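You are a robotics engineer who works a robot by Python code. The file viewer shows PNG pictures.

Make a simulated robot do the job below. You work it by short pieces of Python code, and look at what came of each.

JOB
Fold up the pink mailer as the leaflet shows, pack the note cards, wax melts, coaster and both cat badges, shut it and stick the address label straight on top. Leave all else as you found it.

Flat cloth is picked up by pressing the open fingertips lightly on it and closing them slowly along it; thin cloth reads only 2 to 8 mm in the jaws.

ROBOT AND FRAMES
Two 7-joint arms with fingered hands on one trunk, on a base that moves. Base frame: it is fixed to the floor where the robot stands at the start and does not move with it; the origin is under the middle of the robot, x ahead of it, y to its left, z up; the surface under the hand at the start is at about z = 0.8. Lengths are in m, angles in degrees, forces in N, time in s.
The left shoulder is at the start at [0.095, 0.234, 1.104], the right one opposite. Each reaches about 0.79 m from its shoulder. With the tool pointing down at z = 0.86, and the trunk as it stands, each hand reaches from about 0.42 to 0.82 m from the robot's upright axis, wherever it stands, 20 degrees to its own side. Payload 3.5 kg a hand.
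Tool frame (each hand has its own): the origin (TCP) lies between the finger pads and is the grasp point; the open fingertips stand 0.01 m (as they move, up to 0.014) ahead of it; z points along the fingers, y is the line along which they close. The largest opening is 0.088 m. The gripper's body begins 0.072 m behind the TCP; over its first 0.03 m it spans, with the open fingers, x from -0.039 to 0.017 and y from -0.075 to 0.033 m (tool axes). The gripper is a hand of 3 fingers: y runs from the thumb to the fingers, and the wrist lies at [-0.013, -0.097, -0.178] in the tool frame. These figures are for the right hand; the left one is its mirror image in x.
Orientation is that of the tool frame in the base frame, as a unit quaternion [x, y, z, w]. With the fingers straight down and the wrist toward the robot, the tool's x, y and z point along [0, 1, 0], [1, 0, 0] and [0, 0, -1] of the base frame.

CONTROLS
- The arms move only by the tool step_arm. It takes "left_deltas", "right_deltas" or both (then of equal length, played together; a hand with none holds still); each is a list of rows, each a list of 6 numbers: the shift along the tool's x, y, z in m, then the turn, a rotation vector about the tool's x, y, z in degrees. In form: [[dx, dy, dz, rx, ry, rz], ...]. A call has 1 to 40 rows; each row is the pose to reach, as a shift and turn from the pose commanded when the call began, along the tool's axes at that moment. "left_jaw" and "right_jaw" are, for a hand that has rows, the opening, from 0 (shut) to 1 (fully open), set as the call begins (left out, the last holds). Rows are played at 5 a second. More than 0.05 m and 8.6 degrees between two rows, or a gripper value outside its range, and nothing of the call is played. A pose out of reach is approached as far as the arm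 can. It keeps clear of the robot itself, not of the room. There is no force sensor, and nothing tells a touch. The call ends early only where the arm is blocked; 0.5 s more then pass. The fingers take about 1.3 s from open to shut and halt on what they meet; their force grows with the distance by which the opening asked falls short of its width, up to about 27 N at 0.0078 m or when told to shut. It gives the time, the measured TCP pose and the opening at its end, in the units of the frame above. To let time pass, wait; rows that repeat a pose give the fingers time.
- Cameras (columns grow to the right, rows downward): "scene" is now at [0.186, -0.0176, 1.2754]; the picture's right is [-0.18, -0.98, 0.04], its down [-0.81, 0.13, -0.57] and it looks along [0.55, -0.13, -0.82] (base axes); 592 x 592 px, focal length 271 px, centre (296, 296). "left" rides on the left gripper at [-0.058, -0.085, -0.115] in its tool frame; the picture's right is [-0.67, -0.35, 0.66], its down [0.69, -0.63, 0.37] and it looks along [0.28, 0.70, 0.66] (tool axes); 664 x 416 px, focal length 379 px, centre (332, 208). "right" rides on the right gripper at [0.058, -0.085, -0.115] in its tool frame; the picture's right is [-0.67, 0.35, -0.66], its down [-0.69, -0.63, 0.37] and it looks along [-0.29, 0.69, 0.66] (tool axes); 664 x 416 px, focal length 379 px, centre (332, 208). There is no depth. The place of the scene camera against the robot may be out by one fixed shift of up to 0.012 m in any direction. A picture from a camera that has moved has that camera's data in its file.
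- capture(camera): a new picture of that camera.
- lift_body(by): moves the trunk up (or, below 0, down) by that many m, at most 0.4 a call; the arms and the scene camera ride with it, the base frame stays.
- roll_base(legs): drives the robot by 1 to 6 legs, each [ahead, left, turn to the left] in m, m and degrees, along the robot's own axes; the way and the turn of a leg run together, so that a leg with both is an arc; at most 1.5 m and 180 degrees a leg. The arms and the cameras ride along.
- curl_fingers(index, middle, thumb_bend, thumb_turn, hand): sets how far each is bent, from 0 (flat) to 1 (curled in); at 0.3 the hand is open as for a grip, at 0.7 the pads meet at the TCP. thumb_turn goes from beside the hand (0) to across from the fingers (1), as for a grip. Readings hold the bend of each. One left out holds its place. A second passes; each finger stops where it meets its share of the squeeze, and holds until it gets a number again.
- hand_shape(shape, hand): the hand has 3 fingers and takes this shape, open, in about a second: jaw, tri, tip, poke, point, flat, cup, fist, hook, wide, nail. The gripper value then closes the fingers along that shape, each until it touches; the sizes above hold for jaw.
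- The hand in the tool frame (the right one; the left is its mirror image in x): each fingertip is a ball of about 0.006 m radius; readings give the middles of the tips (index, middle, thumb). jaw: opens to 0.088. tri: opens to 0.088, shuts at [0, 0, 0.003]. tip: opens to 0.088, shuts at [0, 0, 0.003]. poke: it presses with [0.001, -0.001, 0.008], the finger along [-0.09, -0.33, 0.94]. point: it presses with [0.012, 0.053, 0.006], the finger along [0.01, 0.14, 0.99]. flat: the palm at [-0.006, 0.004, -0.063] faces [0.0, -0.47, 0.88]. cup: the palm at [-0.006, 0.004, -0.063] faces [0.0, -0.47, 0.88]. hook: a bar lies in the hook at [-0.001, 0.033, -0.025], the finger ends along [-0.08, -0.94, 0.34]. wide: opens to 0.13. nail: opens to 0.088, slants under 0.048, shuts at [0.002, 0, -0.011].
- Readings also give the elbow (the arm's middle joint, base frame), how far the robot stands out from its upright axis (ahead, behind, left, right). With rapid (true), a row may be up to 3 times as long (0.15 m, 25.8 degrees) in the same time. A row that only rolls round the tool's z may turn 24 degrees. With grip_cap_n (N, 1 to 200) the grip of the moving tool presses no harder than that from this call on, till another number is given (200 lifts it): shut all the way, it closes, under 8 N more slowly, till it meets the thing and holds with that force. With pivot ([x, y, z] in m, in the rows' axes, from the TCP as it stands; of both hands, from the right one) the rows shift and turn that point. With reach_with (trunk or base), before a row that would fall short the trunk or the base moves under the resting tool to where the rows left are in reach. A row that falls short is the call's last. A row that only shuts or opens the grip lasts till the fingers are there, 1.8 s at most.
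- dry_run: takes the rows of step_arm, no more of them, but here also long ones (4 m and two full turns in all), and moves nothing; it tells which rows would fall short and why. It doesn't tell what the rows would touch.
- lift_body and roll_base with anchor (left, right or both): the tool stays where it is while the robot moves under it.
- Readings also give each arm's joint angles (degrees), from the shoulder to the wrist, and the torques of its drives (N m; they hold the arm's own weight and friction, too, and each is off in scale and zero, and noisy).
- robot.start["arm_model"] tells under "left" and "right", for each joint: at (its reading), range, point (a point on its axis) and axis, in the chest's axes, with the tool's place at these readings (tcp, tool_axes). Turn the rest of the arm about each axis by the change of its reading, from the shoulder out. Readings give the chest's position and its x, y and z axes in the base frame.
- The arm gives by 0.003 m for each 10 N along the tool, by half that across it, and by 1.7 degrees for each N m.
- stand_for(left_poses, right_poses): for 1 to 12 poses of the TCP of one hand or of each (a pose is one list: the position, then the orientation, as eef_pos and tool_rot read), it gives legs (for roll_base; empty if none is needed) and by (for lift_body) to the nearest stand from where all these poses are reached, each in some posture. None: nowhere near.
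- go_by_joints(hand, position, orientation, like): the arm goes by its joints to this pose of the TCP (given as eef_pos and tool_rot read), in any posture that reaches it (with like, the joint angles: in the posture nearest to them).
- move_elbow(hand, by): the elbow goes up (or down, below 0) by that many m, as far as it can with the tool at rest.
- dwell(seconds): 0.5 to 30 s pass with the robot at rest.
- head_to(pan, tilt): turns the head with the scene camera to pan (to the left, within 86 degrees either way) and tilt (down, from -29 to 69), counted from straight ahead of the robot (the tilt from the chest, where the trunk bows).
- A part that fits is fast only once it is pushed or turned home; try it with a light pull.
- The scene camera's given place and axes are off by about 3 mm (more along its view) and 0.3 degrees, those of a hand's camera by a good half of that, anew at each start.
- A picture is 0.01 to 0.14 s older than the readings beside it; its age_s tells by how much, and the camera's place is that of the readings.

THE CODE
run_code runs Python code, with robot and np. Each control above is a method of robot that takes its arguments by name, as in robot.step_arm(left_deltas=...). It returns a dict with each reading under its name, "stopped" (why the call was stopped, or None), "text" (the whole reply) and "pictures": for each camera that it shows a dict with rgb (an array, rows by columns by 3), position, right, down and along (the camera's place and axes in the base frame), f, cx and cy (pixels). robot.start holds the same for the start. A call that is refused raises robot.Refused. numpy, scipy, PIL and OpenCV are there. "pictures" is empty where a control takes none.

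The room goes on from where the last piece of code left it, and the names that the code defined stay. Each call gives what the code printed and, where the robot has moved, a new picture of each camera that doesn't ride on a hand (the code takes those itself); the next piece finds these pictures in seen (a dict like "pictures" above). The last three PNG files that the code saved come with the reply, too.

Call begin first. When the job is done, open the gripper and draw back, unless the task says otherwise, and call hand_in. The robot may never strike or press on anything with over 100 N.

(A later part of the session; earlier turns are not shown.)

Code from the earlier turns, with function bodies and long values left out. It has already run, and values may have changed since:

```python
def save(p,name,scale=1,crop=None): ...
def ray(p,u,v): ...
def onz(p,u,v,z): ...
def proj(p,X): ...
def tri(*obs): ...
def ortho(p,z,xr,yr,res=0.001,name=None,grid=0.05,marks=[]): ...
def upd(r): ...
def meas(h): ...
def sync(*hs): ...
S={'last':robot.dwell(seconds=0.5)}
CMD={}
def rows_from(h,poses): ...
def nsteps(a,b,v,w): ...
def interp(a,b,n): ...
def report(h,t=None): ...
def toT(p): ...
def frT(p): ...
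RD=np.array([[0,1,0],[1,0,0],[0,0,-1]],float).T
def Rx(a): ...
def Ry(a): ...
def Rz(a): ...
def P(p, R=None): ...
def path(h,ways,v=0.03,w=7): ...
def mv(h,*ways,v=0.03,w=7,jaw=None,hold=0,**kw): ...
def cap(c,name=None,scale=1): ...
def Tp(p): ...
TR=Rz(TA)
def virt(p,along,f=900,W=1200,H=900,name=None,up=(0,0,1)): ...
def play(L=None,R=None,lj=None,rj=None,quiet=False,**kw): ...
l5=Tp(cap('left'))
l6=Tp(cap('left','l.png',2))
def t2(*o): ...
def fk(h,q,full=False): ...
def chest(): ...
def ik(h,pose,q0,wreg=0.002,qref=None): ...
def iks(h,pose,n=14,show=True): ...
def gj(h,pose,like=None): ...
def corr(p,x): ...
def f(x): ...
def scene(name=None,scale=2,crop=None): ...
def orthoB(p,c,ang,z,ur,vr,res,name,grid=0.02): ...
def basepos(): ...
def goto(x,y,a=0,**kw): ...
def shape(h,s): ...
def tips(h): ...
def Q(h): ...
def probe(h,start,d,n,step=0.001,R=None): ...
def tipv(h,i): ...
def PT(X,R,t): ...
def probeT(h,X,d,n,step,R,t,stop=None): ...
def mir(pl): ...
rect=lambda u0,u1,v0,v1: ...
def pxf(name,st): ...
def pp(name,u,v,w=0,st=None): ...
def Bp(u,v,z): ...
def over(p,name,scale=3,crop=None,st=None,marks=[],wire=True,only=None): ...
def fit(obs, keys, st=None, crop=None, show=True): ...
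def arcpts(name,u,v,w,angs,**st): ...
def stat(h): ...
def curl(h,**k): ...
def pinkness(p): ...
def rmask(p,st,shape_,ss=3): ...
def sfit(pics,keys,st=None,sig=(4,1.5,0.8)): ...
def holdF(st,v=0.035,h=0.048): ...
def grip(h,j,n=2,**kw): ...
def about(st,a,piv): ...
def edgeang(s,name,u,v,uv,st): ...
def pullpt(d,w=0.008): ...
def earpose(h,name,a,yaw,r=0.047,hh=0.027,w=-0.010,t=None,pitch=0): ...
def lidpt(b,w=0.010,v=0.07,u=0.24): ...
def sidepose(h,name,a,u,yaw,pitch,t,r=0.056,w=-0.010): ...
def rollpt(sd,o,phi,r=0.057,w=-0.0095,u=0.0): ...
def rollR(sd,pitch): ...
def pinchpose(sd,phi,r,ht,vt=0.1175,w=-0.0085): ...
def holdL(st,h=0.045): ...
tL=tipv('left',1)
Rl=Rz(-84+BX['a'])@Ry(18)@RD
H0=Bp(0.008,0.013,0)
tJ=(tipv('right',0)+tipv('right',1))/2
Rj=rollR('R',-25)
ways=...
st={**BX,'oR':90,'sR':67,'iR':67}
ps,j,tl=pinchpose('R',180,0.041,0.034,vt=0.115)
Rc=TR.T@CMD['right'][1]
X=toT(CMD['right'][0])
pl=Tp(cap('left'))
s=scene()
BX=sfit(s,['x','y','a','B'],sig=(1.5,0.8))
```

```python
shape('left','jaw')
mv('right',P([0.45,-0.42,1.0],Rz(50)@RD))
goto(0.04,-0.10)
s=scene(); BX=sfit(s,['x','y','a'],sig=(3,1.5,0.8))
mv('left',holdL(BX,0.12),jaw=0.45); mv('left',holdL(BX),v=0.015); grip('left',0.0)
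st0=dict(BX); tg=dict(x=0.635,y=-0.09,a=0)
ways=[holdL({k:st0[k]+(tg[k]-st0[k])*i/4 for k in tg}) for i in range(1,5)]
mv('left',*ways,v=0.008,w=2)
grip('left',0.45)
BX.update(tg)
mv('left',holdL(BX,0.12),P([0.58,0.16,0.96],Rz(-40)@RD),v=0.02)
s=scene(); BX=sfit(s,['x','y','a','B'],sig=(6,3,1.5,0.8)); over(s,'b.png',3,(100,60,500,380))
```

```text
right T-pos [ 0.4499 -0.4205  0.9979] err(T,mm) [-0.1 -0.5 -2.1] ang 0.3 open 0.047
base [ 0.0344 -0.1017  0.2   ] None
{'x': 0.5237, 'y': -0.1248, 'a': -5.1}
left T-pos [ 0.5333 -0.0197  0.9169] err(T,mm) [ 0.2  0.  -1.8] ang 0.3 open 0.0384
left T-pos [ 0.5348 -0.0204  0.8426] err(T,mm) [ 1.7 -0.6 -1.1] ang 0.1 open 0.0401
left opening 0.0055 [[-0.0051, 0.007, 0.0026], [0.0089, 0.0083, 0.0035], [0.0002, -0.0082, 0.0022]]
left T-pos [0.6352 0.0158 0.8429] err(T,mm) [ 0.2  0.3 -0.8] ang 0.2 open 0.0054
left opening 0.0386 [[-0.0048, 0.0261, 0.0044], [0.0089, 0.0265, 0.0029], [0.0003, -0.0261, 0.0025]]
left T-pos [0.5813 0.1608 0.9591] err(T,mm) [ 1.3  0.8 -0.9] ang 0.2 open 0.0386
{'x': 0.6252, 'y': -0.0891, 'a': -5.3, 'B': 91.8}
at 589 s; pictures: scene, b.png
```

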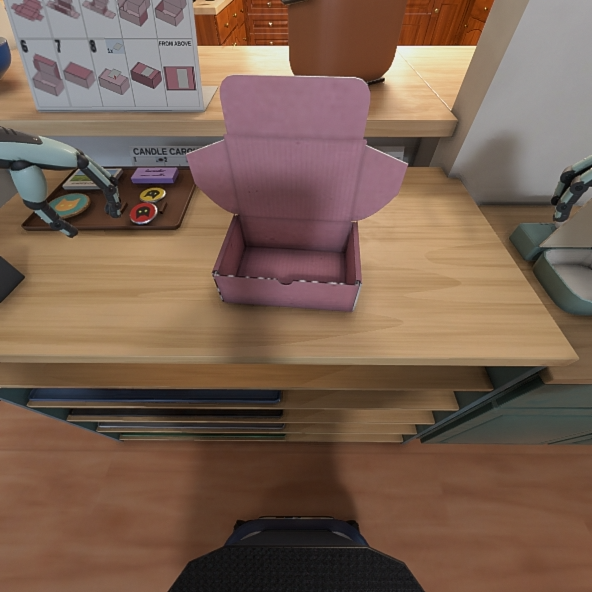

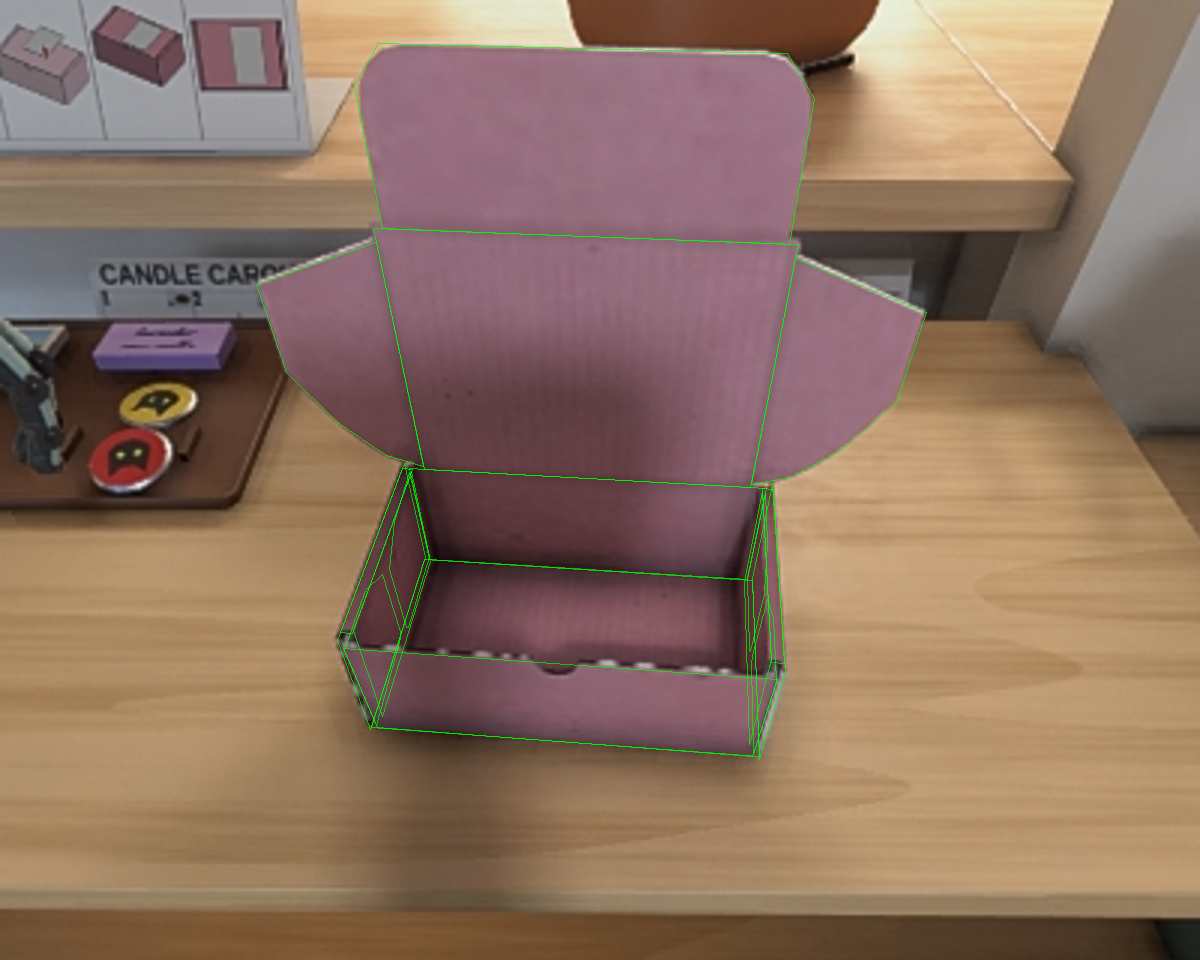

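```python
mv('right',P([0.38,-0.55,1.02],Rz(40)@RD))
mv('left',P([0.56,0.10,1.0],Rz(-20)@RD)); shape('left','fist')
goto(0.12,0.14); print(S['last']['stands out'],Q('left'),toT(S['last']['left_elbow']))
s6=scene('s.png',3,(96,100,496,400))
mv('left',P([0.74,0.46,0.93],Rz(-20)@Ry(-5)@RD)); print(Q('left'),toT(S['last']['left_elbow']))
m1=Tp(cap('left','a.png',2))
mv('left',P([0.74,0.34,0.89],Rz(-10)@Ry(-12)@RD))
m2=Tp(cap('left','b.png',2))
```

```text
right T-pos [ 0.3797 -0.5501  1.0188] err(T,mm) [-0.3 -0.1 -1.2] ang 0.1 open 0.0471
left T-pos [0.561  0.099  1.0006] err(T,mm) [ 1.  -1.   0.6] ang 0.4 open 0.0386
base [0.123  0.1431 0.    ] None
[0.565, 0.256, 0.543, 0.603] [94.9, 81.2, -40.4, 119.0, 118.1, -101.0, 74.2] [0.4253 0.619  1.0678]
left T-pos [0.7406 0.4602 0.9303] err(T,mm) [0.6 0.2 0.3] ang 0.2 open 0.0805
[71.4, 84.0, -31.9, 100.8, 105.3, -77.8, 38.2] [0.3969 0.6437 1.0215]
left T-pos [0.7407 0.3399 0.8917] err(T,mm) [ 0.7 -0.1  1.7] ang 0.3 open 0.0805
at 600 s; pictures: scene, s.png, a.png, b.png
```

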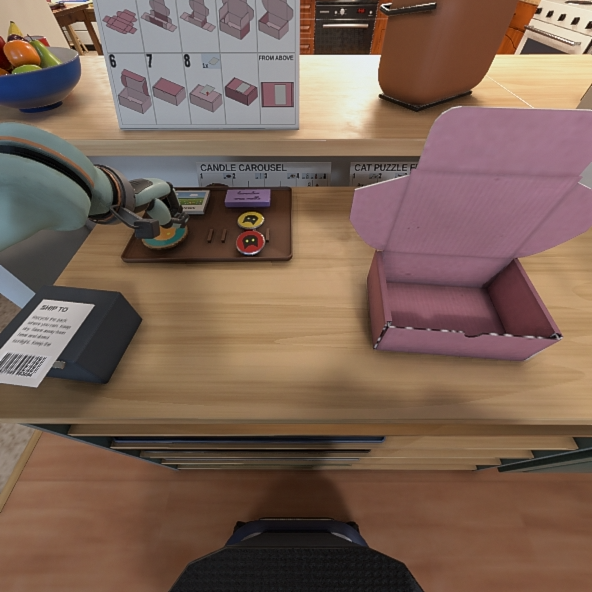

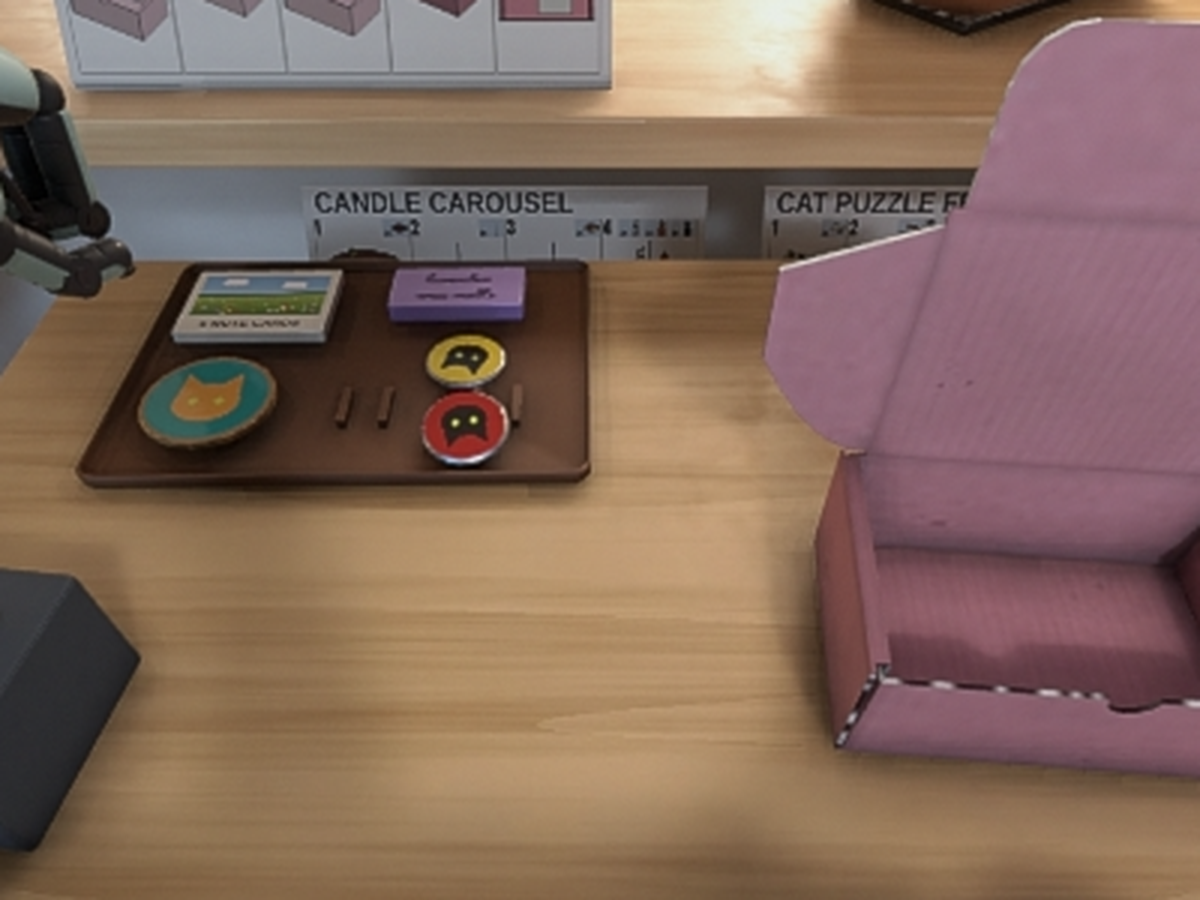

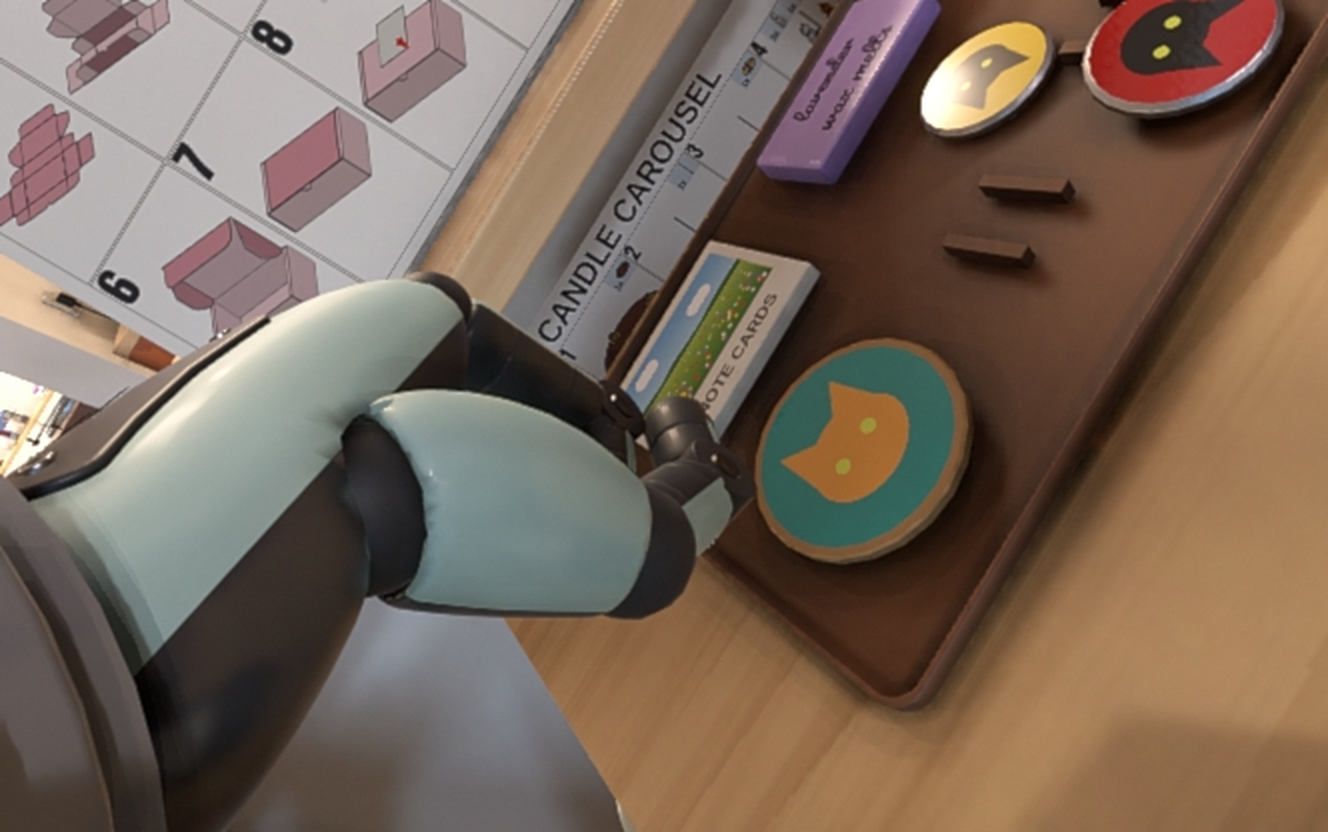

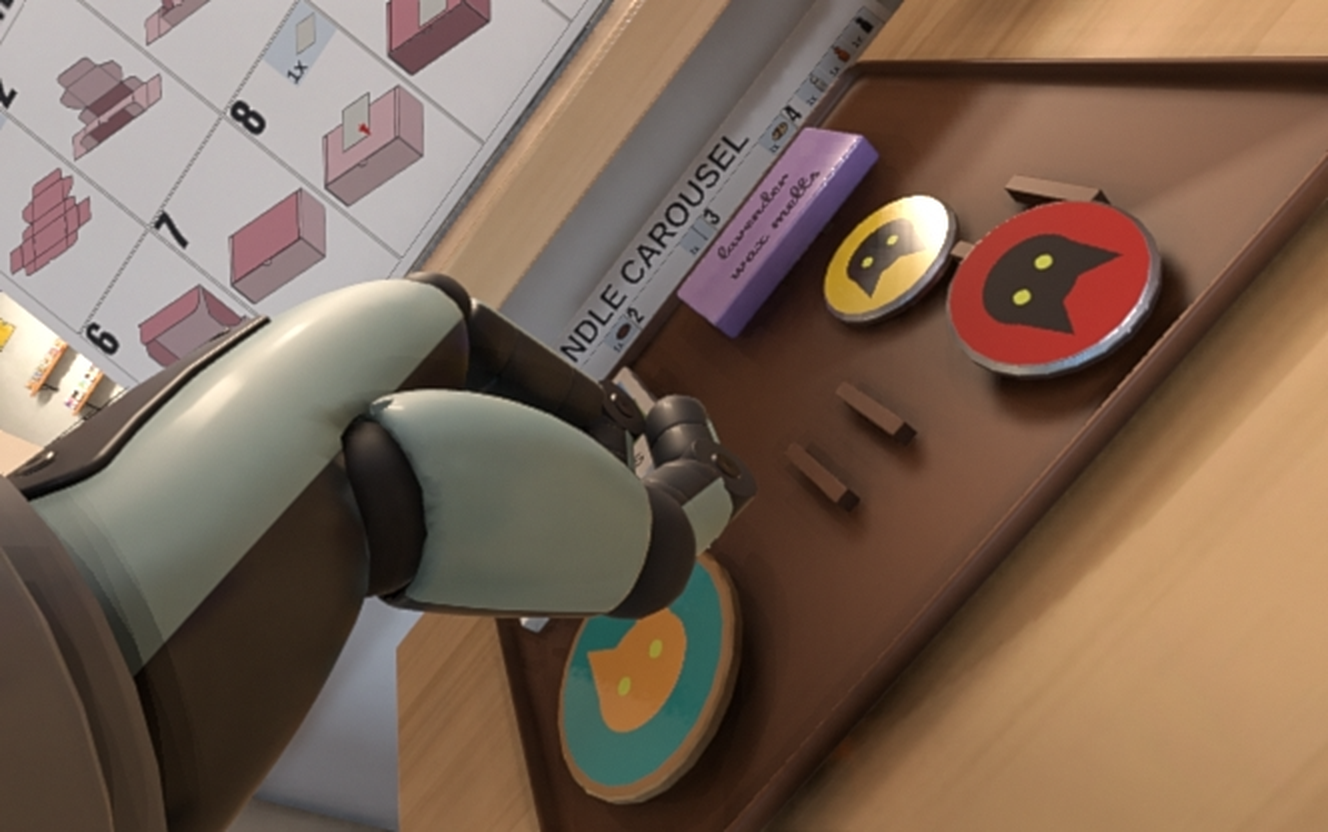

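```python
def yline(*obs):
    A=[];b=[]
    for p,u,v in obs:
        o,d=ray(p,u,v); n=np.array([d[2],-d[0]]);n/=np.linalg.norm(n);A.append(n);b.append(n@o[[0,2]])
    x=np.linalg.lstsq(np.array(A),np.array(b),rcond=None)[0]; return x,np.array(A)@x-b
print('counter top edge',yline((s6,296,139.7),(m2,667/2,0),(m1,615/2,0)))
print('counter low edge',yline((s6,296,155.7),(m2,748/2,0),(m1,700/2,0),(m2,495/2,312/2)))
print('cards FR',t2((l5,727,287),(m1,711,240)),'NR',t2((l5,836,364),(m1,811,262)),'NR low',t2((l5,840,373),(m1,820,271)))
print('wax',t2((l5,911,48),(l6,679,122),(m2,806,127)),t2((l5,785,214),(l6,576,269),(m1,757,165),(m2,678,295)),t2((l5,862,265),(m1,835,184),(m2,735,337)))
print('red',t2((l5,1225,240),(l6,881,310),(m1,1173,22),(m2,1044,262)),t2((l5,1208,269),(l6,868,335),(m1,1162,52),(m2,1022,297)))
print('yel',t2((l5,1036,187),(l6,762,255),(m2,892,241)),t2((l5,1012,206),(l6,744,270),(m2,868,264)))
print('coaster',t2((l5,878,561),(m1,868,425),(m2,656,649)),t2((l5,851,594),(m1,843,466),(m2,624,686)))
print('red ears',t2((l5,1294,236),(l6,930,309),(m2,1121,254)),t2((l5,1256,305),(l6,902,366),(m2,1076,333)))
print('yel ears',t2((l5,1079,203),(l6,793,268),(m2,927,252)),t2((l5,1026,243),(l6,752,302),(m2,870,297)))
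ortho(l5,0.8175,(0.73,1.03),(0.13,0.52),0.00035,'a.png',0.02)
ortho(s6,0.8175,(0.73,1.03),(0.13,0.52),0.00035,'b.png',0.02)
```

```text
counter top edge (array([1.0773, 0.8897]), array([-0.0029, -0.0024,  0.0053]))
counter low edge (array([1.0363, 0.8678]), array([ 0.    , -0.0043,  0.0006,  0.0037]))
cards FR (array([0.9678, 0.3496, 0.8223]), [array([-0.3,  0.1]), array([ 0.3, -0.1])]) NR (array([0.8873, 0.3485, 0.8239]), [array([-0.8,  0.2]), array([ 0.7, -0.3])]) NR low (array([0.885 , 0.35  , 0.8191]), [array([-0.1,  0. ]), array([0., 0.])])
wax (array([0.9636, 0.2054, 0.8264]), [array([-0.3, -1.1]), array([-0.3,  1.4]), array([ 0.8, -0.5])]) (array([0.9668, 0.3033, 0.8231]), [array([-1.3, -0. ]), array([-0.3,  1. ]), array([ 0.8, -0.7]), array([ 0.9, -0.5])]) (array([0.9171, 0.3029, 0.8123]), [array([-0.6,  0. ]), array([ 0.4, -0.5]), array([0.1, 0.4])])
red (array([0.7973, 0.2297, 0.8181]), [array([-1.6, -0.6]), array([-0.7,  0.5]), array([ 2., -1.]), array([0.6, 0.2])]) (array([0.7951, 0.2414, 0.8175]), [array([-1.6, -0.4]), array([-0.8,  0.5]), array([ 1.9, -1.1]), array([1. , 0.2])])
yel (array([0.8715, 0.2372, 0.8127]), [array([-0.5, -0.2]), array([0.3, 0.5]), array([ 0.1, -0.5])]) (array([0.8752, 0.2483, 0.812 ]), [array([-0.7, -0.2]), array([0.3, 0.9]), array([ 0.3, -0.8])])
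coaster (array([0.816 , 0.4023, 0.8192]), [array([-0.7, -0.4]), array([ 1. , -0.1]), array([-0.4,  0.4])]) (array([0.8154, 0.42  , 0.8196]), [array([-0.6, -0.7]), array([ 0.9, -0.2]), array([-0.5,  0.9])])
red ears (array([0.7809, 0.2184, 0.8148]), [array([-1. ,  0.1]), array([-0.4,  0.9]), array([ 1.7, -1.6])]) (array([0.7752, 0.2437, 0.8135]), [array([ 0.1, -0.9]), array([-0.6,  0.7]), array([ 1., -0.])])
yel ears (array([0.853 , 0.235 , 0.8105]), [array([-0.6, -0.7]), array([-0.3,  1.4]), array([ 1.1, -1.1])]) (array([0.8587, 0.2594, 0.8128]), [array([-0.3, -0.8]), array([-0.4,  1.2]), array([ 1. , -0.7])])
at 600 s; pictures: a.png, b.png
```

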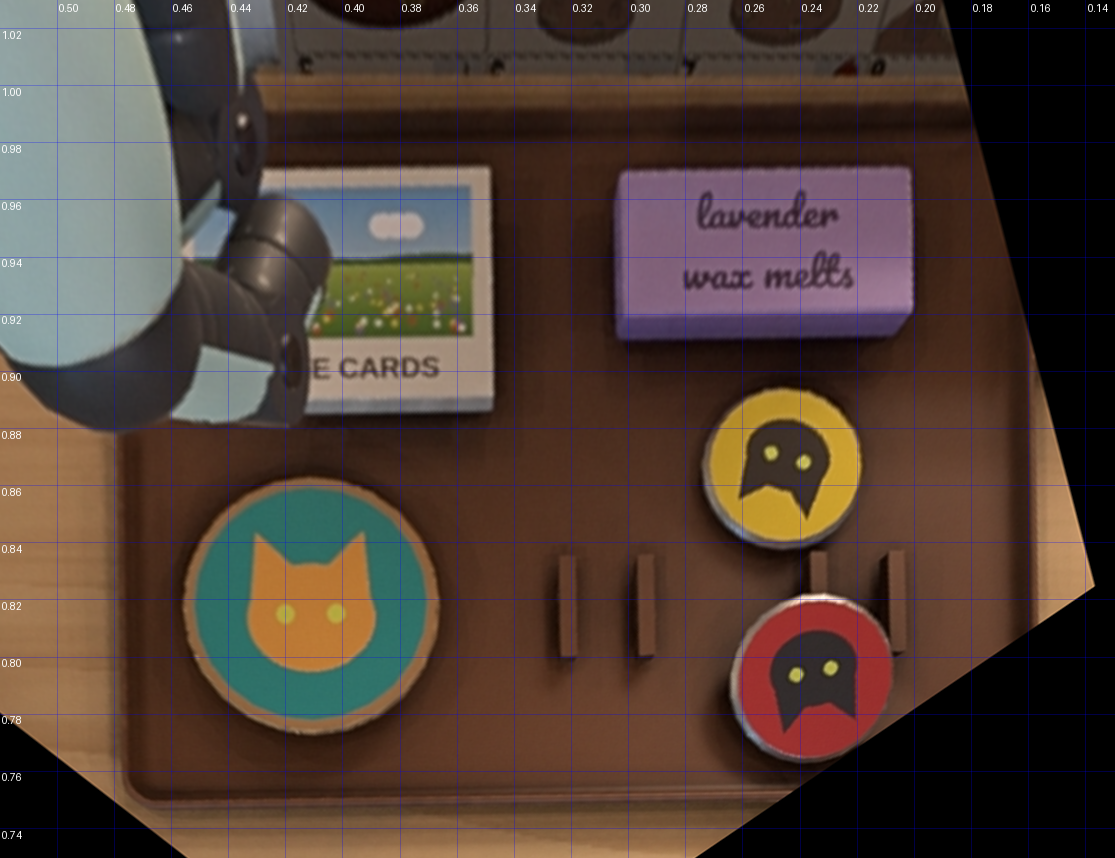

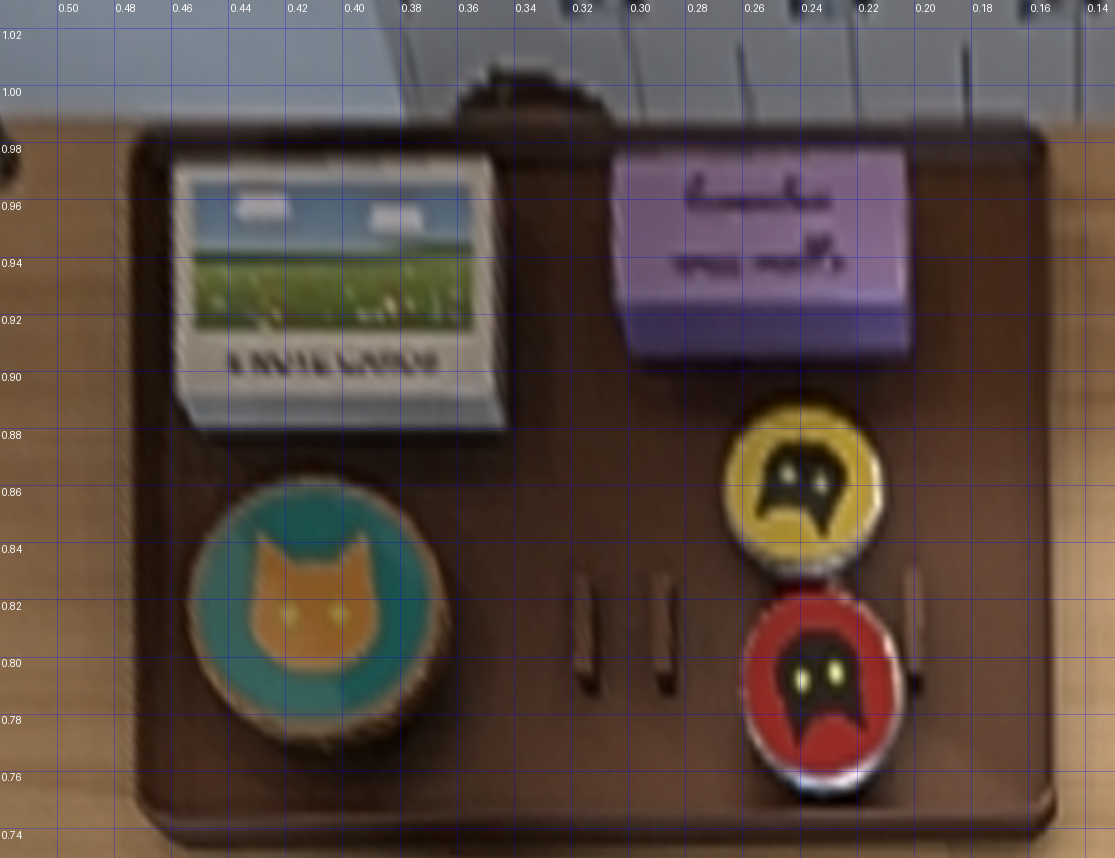

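```python
print('low edge',yline((s6,296,155.7),(l5,740/2,0),(l5,560/2,250/2)), 'top',yline((s6,296,139.7),(l5,688/2,0),(l5,500/2,240/2)))
print(onz(s6,296,518,0.25),onz(s6,296,546,0.5),onz(s6,296,470,0.0))
mv('left',P([0.70,0.30,0.96],Rz(-10)@RD))
goto(0.20,0.16); print(S['last']['stands out'])
shape('left','wide'); r=grip('left',0.72,4)
q=Q('left')
for ps in [P([0.9275,0.4045,0.82]),P([0.941,0.254,0.82]),P(Bp(0,0.038,0.012),Rz(BX['a'])@RD),P(Bp(0,-0.05,0.012),Rz(BX['a'])@RD)]:
    print(ik('left',ps,q))
print(q)
```

```text
low edge (array([1.0401, 0.8661]), array([-0.    , -0.0007,  0.0007])) top (array([1.0191, 0.9109]), array([-0.0004, -0.0039,  0.0043]))
[0.3532 0.1476 0.25  ] [0.3205 0.1466 0.5   ] [0.4821 0.1483 0.    ]
left T-pos [0.6989 0.2985 0.9606] err(T,mm) [-1.1 -1.5  0.6] ang 0.3 open 0.0805
base [0.198  0.1596 0.1   ] None
[0.614, 0.258, 0.496, 0.604]
left opening 0.0888 [[-0.0054, 0.0494, 0.0025], [0.0095, 0.0531, 0.0022], [0.0001, -0.0532, 0.0004]]
{'q': array([ 84.,  55., -51.,  75.,  79., -80.,  61.]), 'ep': np.float64(0.0), 'ea': np.float64(0.0), 'margin': 69, 'elbow': array([0.582, 0.558, 0.965])}
{'q': array([ 93.,  35., -55.,  64.,  73., -86.,  73.]), 'ep': np.float64(0.0), 'ea': np.float64(0.0), 'margin': 58, 'elbow': array([0.625, 0.45 , 0.965])}
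{'q': array([ 123.,    2.,  -86.,   86.,   96., -104.,  141.]), 'ep': np.float64(0.0), 'ea': np.float64(0.0), 'margin': 25, 'elbow': array([0.592, 0.244, 1.055])}
{'q': array([ 126.,  -17.,  -82.,   56.,   95., -100.,  128.]), 'ep': np.float64(0.0), 'ea': np.float64(0.0), 'margin': 6, 'elbow': array([0.532, 0.166, 1.033])}
[96.4, 67.0, -47.6, 112.4, 104.7, -106.7, 89.1]
at 606 s; pictures: scene
```

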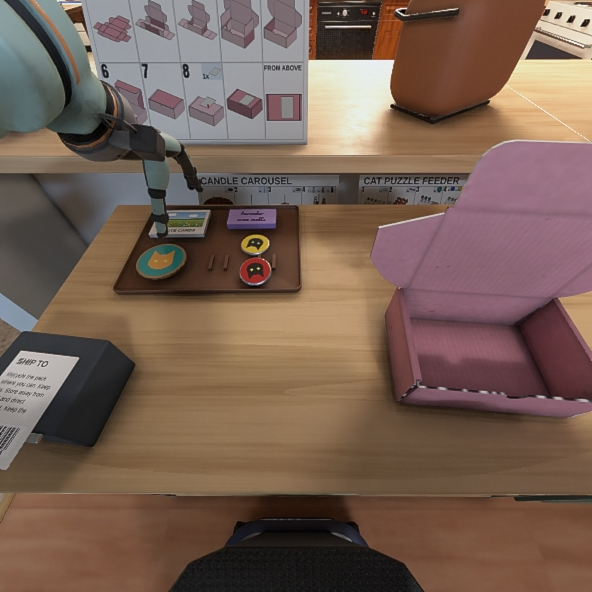

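```python
r=grip('left',0.77,3)
C=np.array([0.9285,0.4045,0.0])
mv('left',P(C+[-0.03,0,0.92]),P(C+[0,0,0.85]),v=0.02); print(Q('left'),toT(S['last']['left_elbow']))
pl=Tp(cap('left'))
tp=tips('left');print(tp)
over(pl,'l.png',2,wire=False,marks=[[t[0],t[1],0.823] for t in tp]+[[0.968,0.349,0.823],[0.887,0.349,0.823],[0.887,0.46,0.823]])
```

```text
left opening 0.0966 [[-0.0055, 0.0521, 0.001], [0.0083, 0.0561, 0.0008], [0.0003, -0.0554, -0.0022]]
left T-pos [0.93   0.4051 0.8506] err(T,mm) [1.5 0.6 0.6] ang 0.1 open 0.0966
[85.5, 55.3, -47.0, 75.4, 81.7, -85.5, 61.2] [0.5864 0.5577 0.9732]
[[0.9827 0.3994 0.8501]
 [0.9861 0.4134 0.8497]
 [0.8746 0.4055 0.8529]]
at 610 s; pictures: scene, l.png
```

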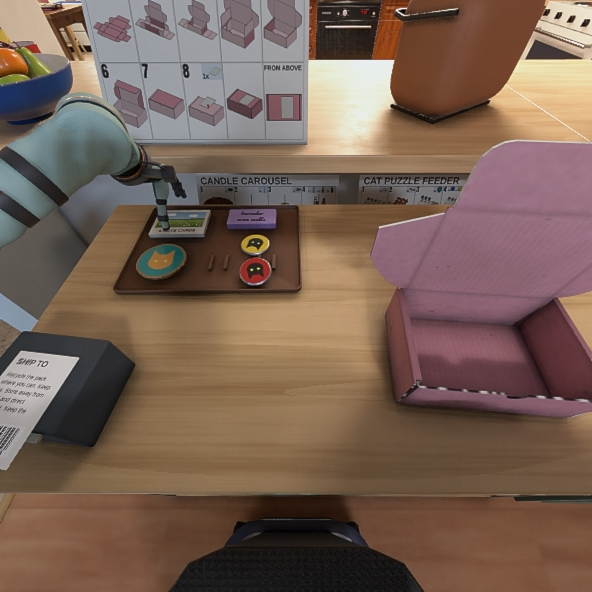

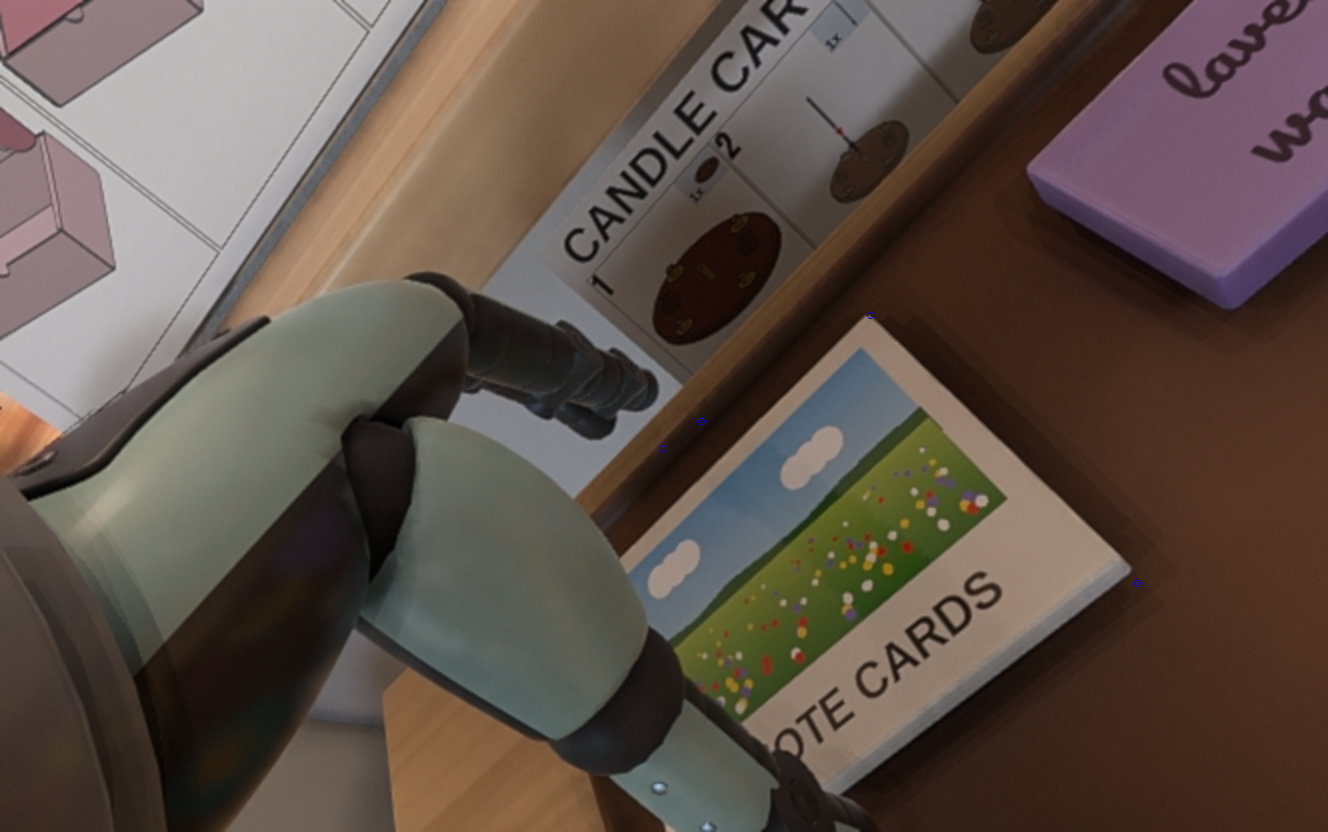

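```python
FRc=t2((l5,727,287),(m1,711,240),(pl,867,316)); NRc=t2((l5,836,364),(m1,811,262),(pl,1120,557)); print(FRc,NRc, t2((l5,840,373),(m1,820,271),(pl,1132,570)))
print('wax',t2((l5,785,214),(m1,757,165),(m2,678,295),(pl,1027,170)),t2((l5,862,265),(m1,835,184),(m2,735,337),(pl,1230,311)))
C[0]=(FRc[0][0]+NRc[0][0])/2; print(C)
mv('left',P(C+[0,0,0.835]),P(C+[0,0,0.8185]),v=0.008); stat('left')
pl2=Tp(cap('left','a.png',1.5))
```

```text
(array([0.9689, 0.3495, 0.8218]), [array([-0.7, -0.2]), array([ 0.1, -0. ]), array([1.2, 0.8])]) (array([0.8914, 0.3478, 0.82  ]), [array([-1.8, -1.3]), array([0.5, 0.7]), array([3.9, 2.8])]) (array([0.8904, 0.3488, 0.8137]), [array([-1. , -2.2]), array([0.2, 1. ]), array([2.4, 4.4])])
wax (array([0.9657, 0.304 , 0.8239]), [array([-1.4,  0.6]), array([ 0.6, -0.5]), array([ 0.3, -0. ]), array([ 1. , -0.1])]) (array([0.9177, 0.303 , 0.8118]), [array([-0.9,  0. ]), array([ 0.1, -0.1]), array([0.2, 0.6]), array([ 2.1, -0.8])])
[0.9301 0.4045 0.    ]
left T-pos [0.9312 0.4053 0.8176] err(T,mm) [ 1.1  0.8 -0.9] ang 0.1 open 0.0966
left T-pos [0.9312 0.4053 0.8176] err(T,mm) [ 1.1  0.8 -0.9] ang 0.1 open 0.0966
   tips  [[0.9839, 0.3995, 0.8171], [0.9873, 0.4135, 0.8167], [0.8758, 0.4056, 0.8199]] [0.27, 0.26, 0.09, 0.98] [14.6, 7.06, 5.66, 0.83, 0.08, 0.29, 0.03]
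at 612 s; pictures: scene, a.png
```

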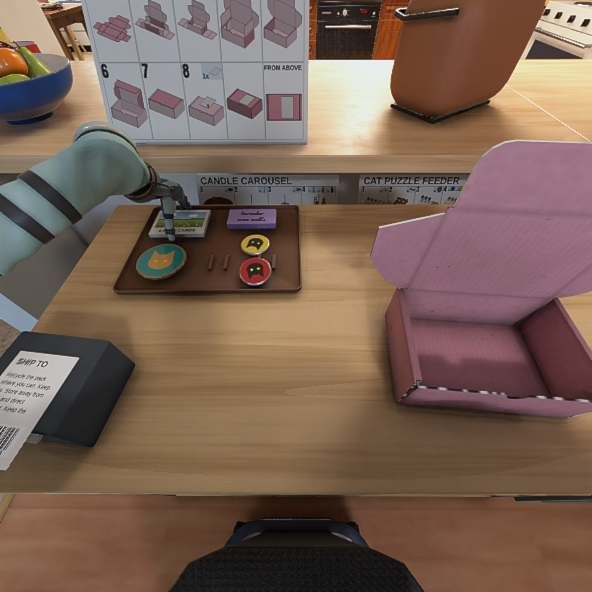

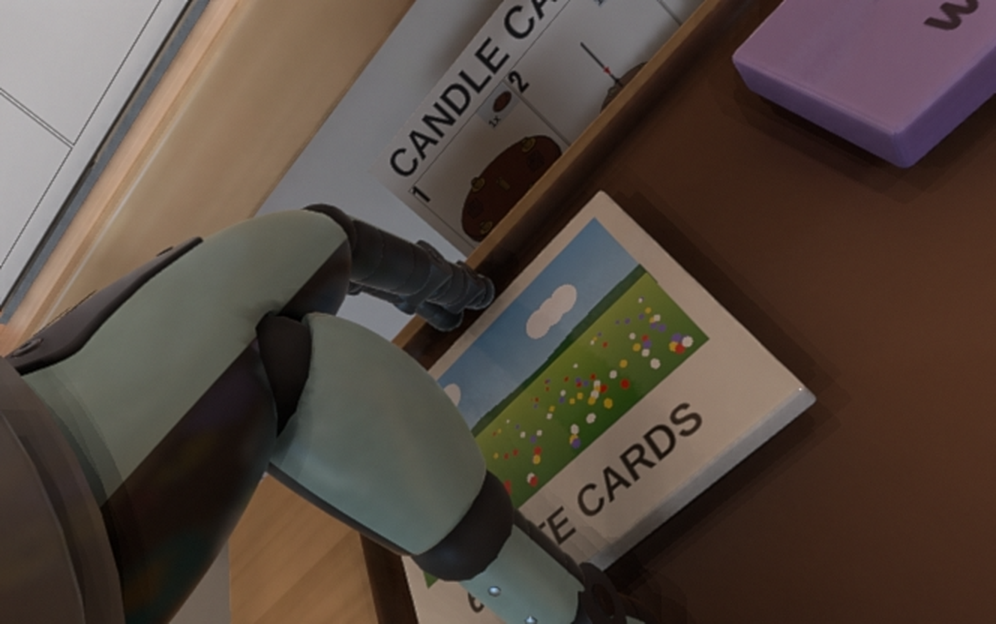

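```python
grip('left',0.0,6,grip_cap_n=10); stat('left')
mv('left',P(C+[0,0,0.85]),v=0.008); stat('left')
pl2=Tp(cap('left','a.png',1.5))
```

```text
left opening 0.0806 [[-0.0052, 0.0437, 0.0038], [0.0098, 0.0411, 0.0039], [-0.0005, -0.047, 0.0023]]
left T-pos [0.9306 0.4039 0.818 ] err(T,mm) [ 0.4 -0.6 -0.5] ang 0.1 open 0.0806
   tips  [[0.9743, 0.3987, 0.8141], [0.9717, 0.4137, 0.814], [0.8836, 0.4035, 0.8158]] [0.35, 0.38, 0.2, 0.98] [12.73, 7.34, 4.84, 0.86, 0.26, 0.09, -0.04]
left T-pos [0.9306 0.4043 0.8483] err(T,mm) [ 0.4 -0.2 -1.7] ang 0.1 open 0.0806
left T-pos [0.9306 0.4043 0.8483] err(T,mm) [ 0.4 -0.2 -1.7] ang 0.1 open 0.0806
   tips  [[0.9729, 0.3999, 0.8428], [0.9717, 0.414, 0.8443], [0.8836, 0.4038, 0.8461]] [0.35, 0.38, 0.2, 0.98] [14.72, 7.05, 5.55, 0.67, 0.06, 0.27, 0.0]
at 615 s; pictures: scene, a.png
```

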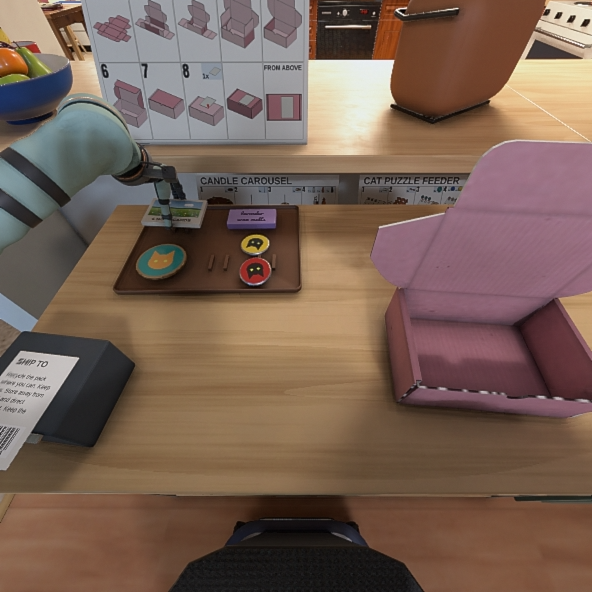

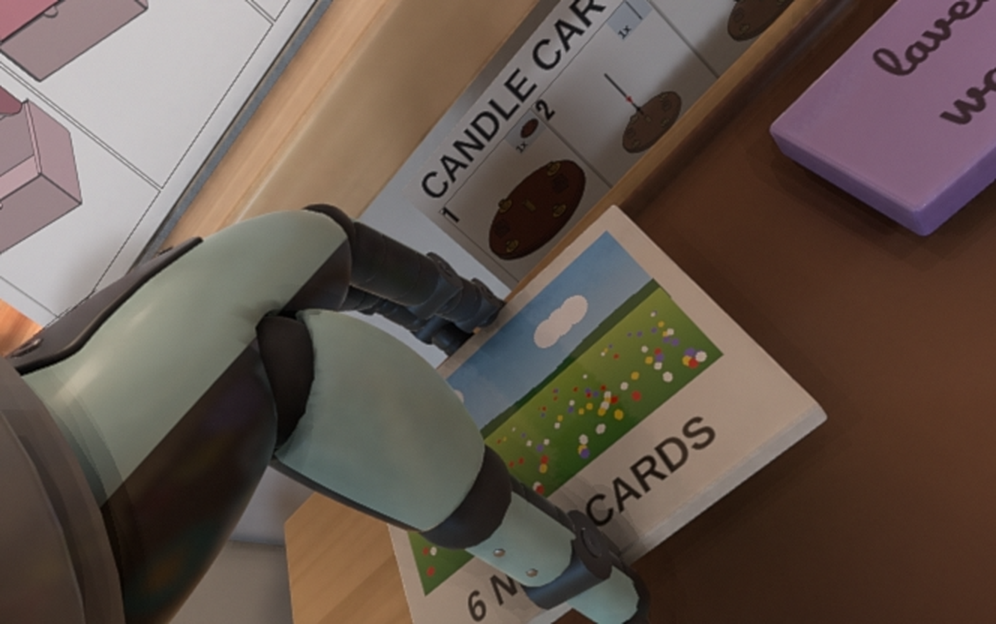

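```python
def tobox():
    mv('left',P([0.71,0.33,0.93],Rz(-5)@RD),v=0.02)
    goto(0.07,-0.14)
    s=scene(); global BX; BX=sfit(s,['x','y','a'],sig=(3,1.5,0.8)); return s
def inbox(u,v,h,yaw=0): return P(Bp(u,v,h),Rz(BX['a']+yaw)@RD)
mv('left',P(C+[-0.02,0,0.89]),v=0.015)
s=tobox()
mv('left',inbox(0.0,0.033,0.125),inbox(0.002,0.033,0.09),v=0.015); print(Q('left'))
pl=Tp(cap('left')); over(pl,'l.png',2,only=['base','F','B','iL','iR'])
```

```text
left T-pos [0.9105 0.403  0.888 ] err(T,mm) [ 0.3 -1.5 -2. ] ang 0.0 open 0.0804
left T-pos [0.7097 0.3297 0.929 ] err(T,mm) [-0.3 -0.3 -1. ] ang 0.5 open 0.0799
base [ 0.0686 -0.1365 -0.6   ] None
{'x': 0.625, 'y': -0.0897, 'a': -5.0}
left T-pos [ 0.6304 -0.0556  0.8891] err(T,mm) [0.5 1.5 0.4] ang 0.0 open 0.0768
[96.3, 55.5, -58.1, 116.4, 94.2, -110.0, 109.8]
at 624 s; pictures: scene, l.png
```

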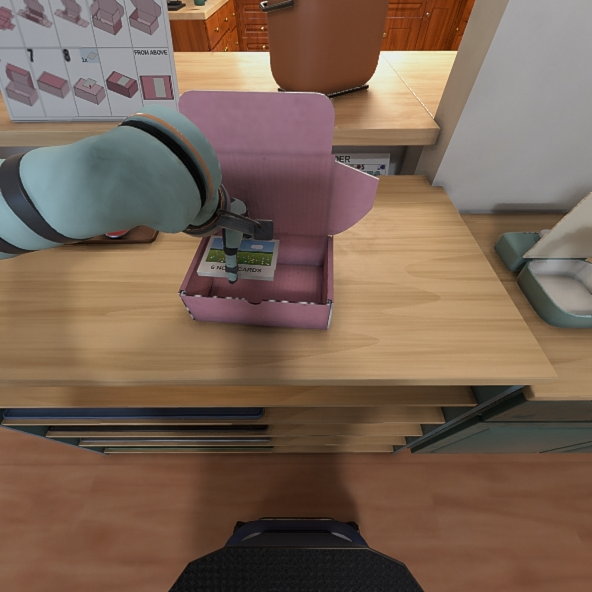

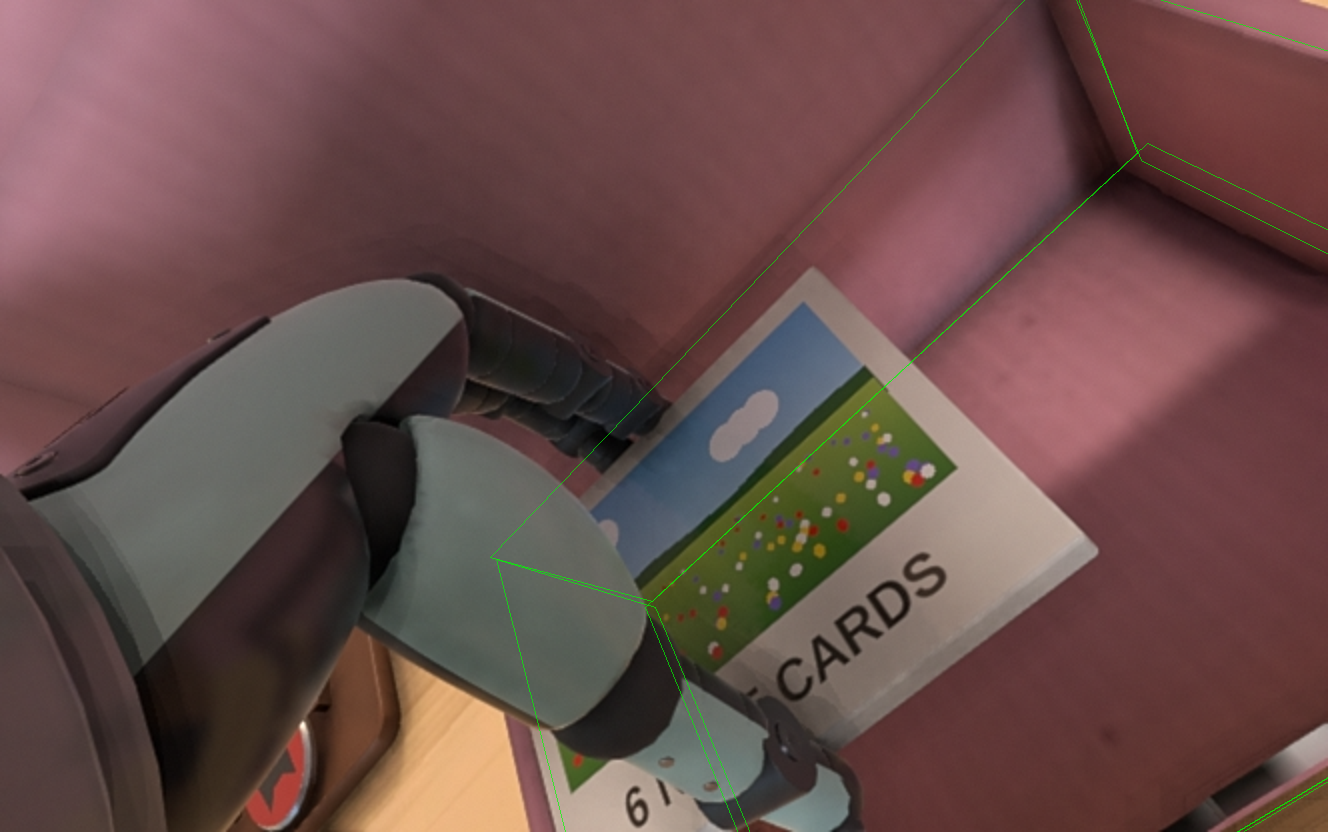

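```python
mv('left',inbox(0.002,0.033,0.04),v=0.012); mv('left',inbox(0.002,0.033,0.016),v=0.006); stat('left')
grip('left',0.66,3); grip('left',0.72,3)
pl=Tp(cap('left','a.png',1.5))
mv('left',inbox(0.0,0.033,0.05),v=0.01); mv('left',inbox(-0.002,0.033,0.12),P([0.57,0.05,0.95],Rz(-5)@RD),v=0.02)
s=scene('b.png',4,(150,200,400,350))
```

```text
left T-pos [ 0.6311 -0.0573  0.8385] err(T,mm) [ 1.2 -0.2 -0.2] ang 0.1 open 0.0768
left T-pos [ 0.6309 -0.0557  0.8137] err(T,mm) [ 1.   1.3 -1. ] ang 0.1 open 0.0768
left T-pos [ 0.6309 -0.0557  0.8137] err(T,mm) [ 1.   1.3 -1. ] ang 0.1 open 0.0768
   tips  [[0.6715, -0.0639, 0.8108], [0.6724, -0.0499, 0.8098], [0.5832, -0.0501, 0.8119]] [0.36, 0.38, 0.35, 0.98] [11.88, 5.28, 5.66, 0.02, -0.16, -0.01, -0.01]
left opening 0.0822 [[-0.0055, 0.0475, 0.0037], [0.0091, 0.0488, 0.0037], [-0.0003, -0.0508, 0.0006]]
left opening 0.0916 [[-0.0057, 0.0487, 0.0015], [0.0087, 0.053, 0.0024], [-0.0003, -0.0529, 0.0004]]
left T-pos [ 0.6288 -0.0557  0.8493] err(T,mm) [0.9 1.2 0.6] ang 0.1 open 0.0917
left T-pos [0.5702 0.0515 0.9515] err(T,mm) [0.2 1.5 1.5] ang 0.1 open 0.0919
at 633 s; pictures: scene, a.png, b.png
```

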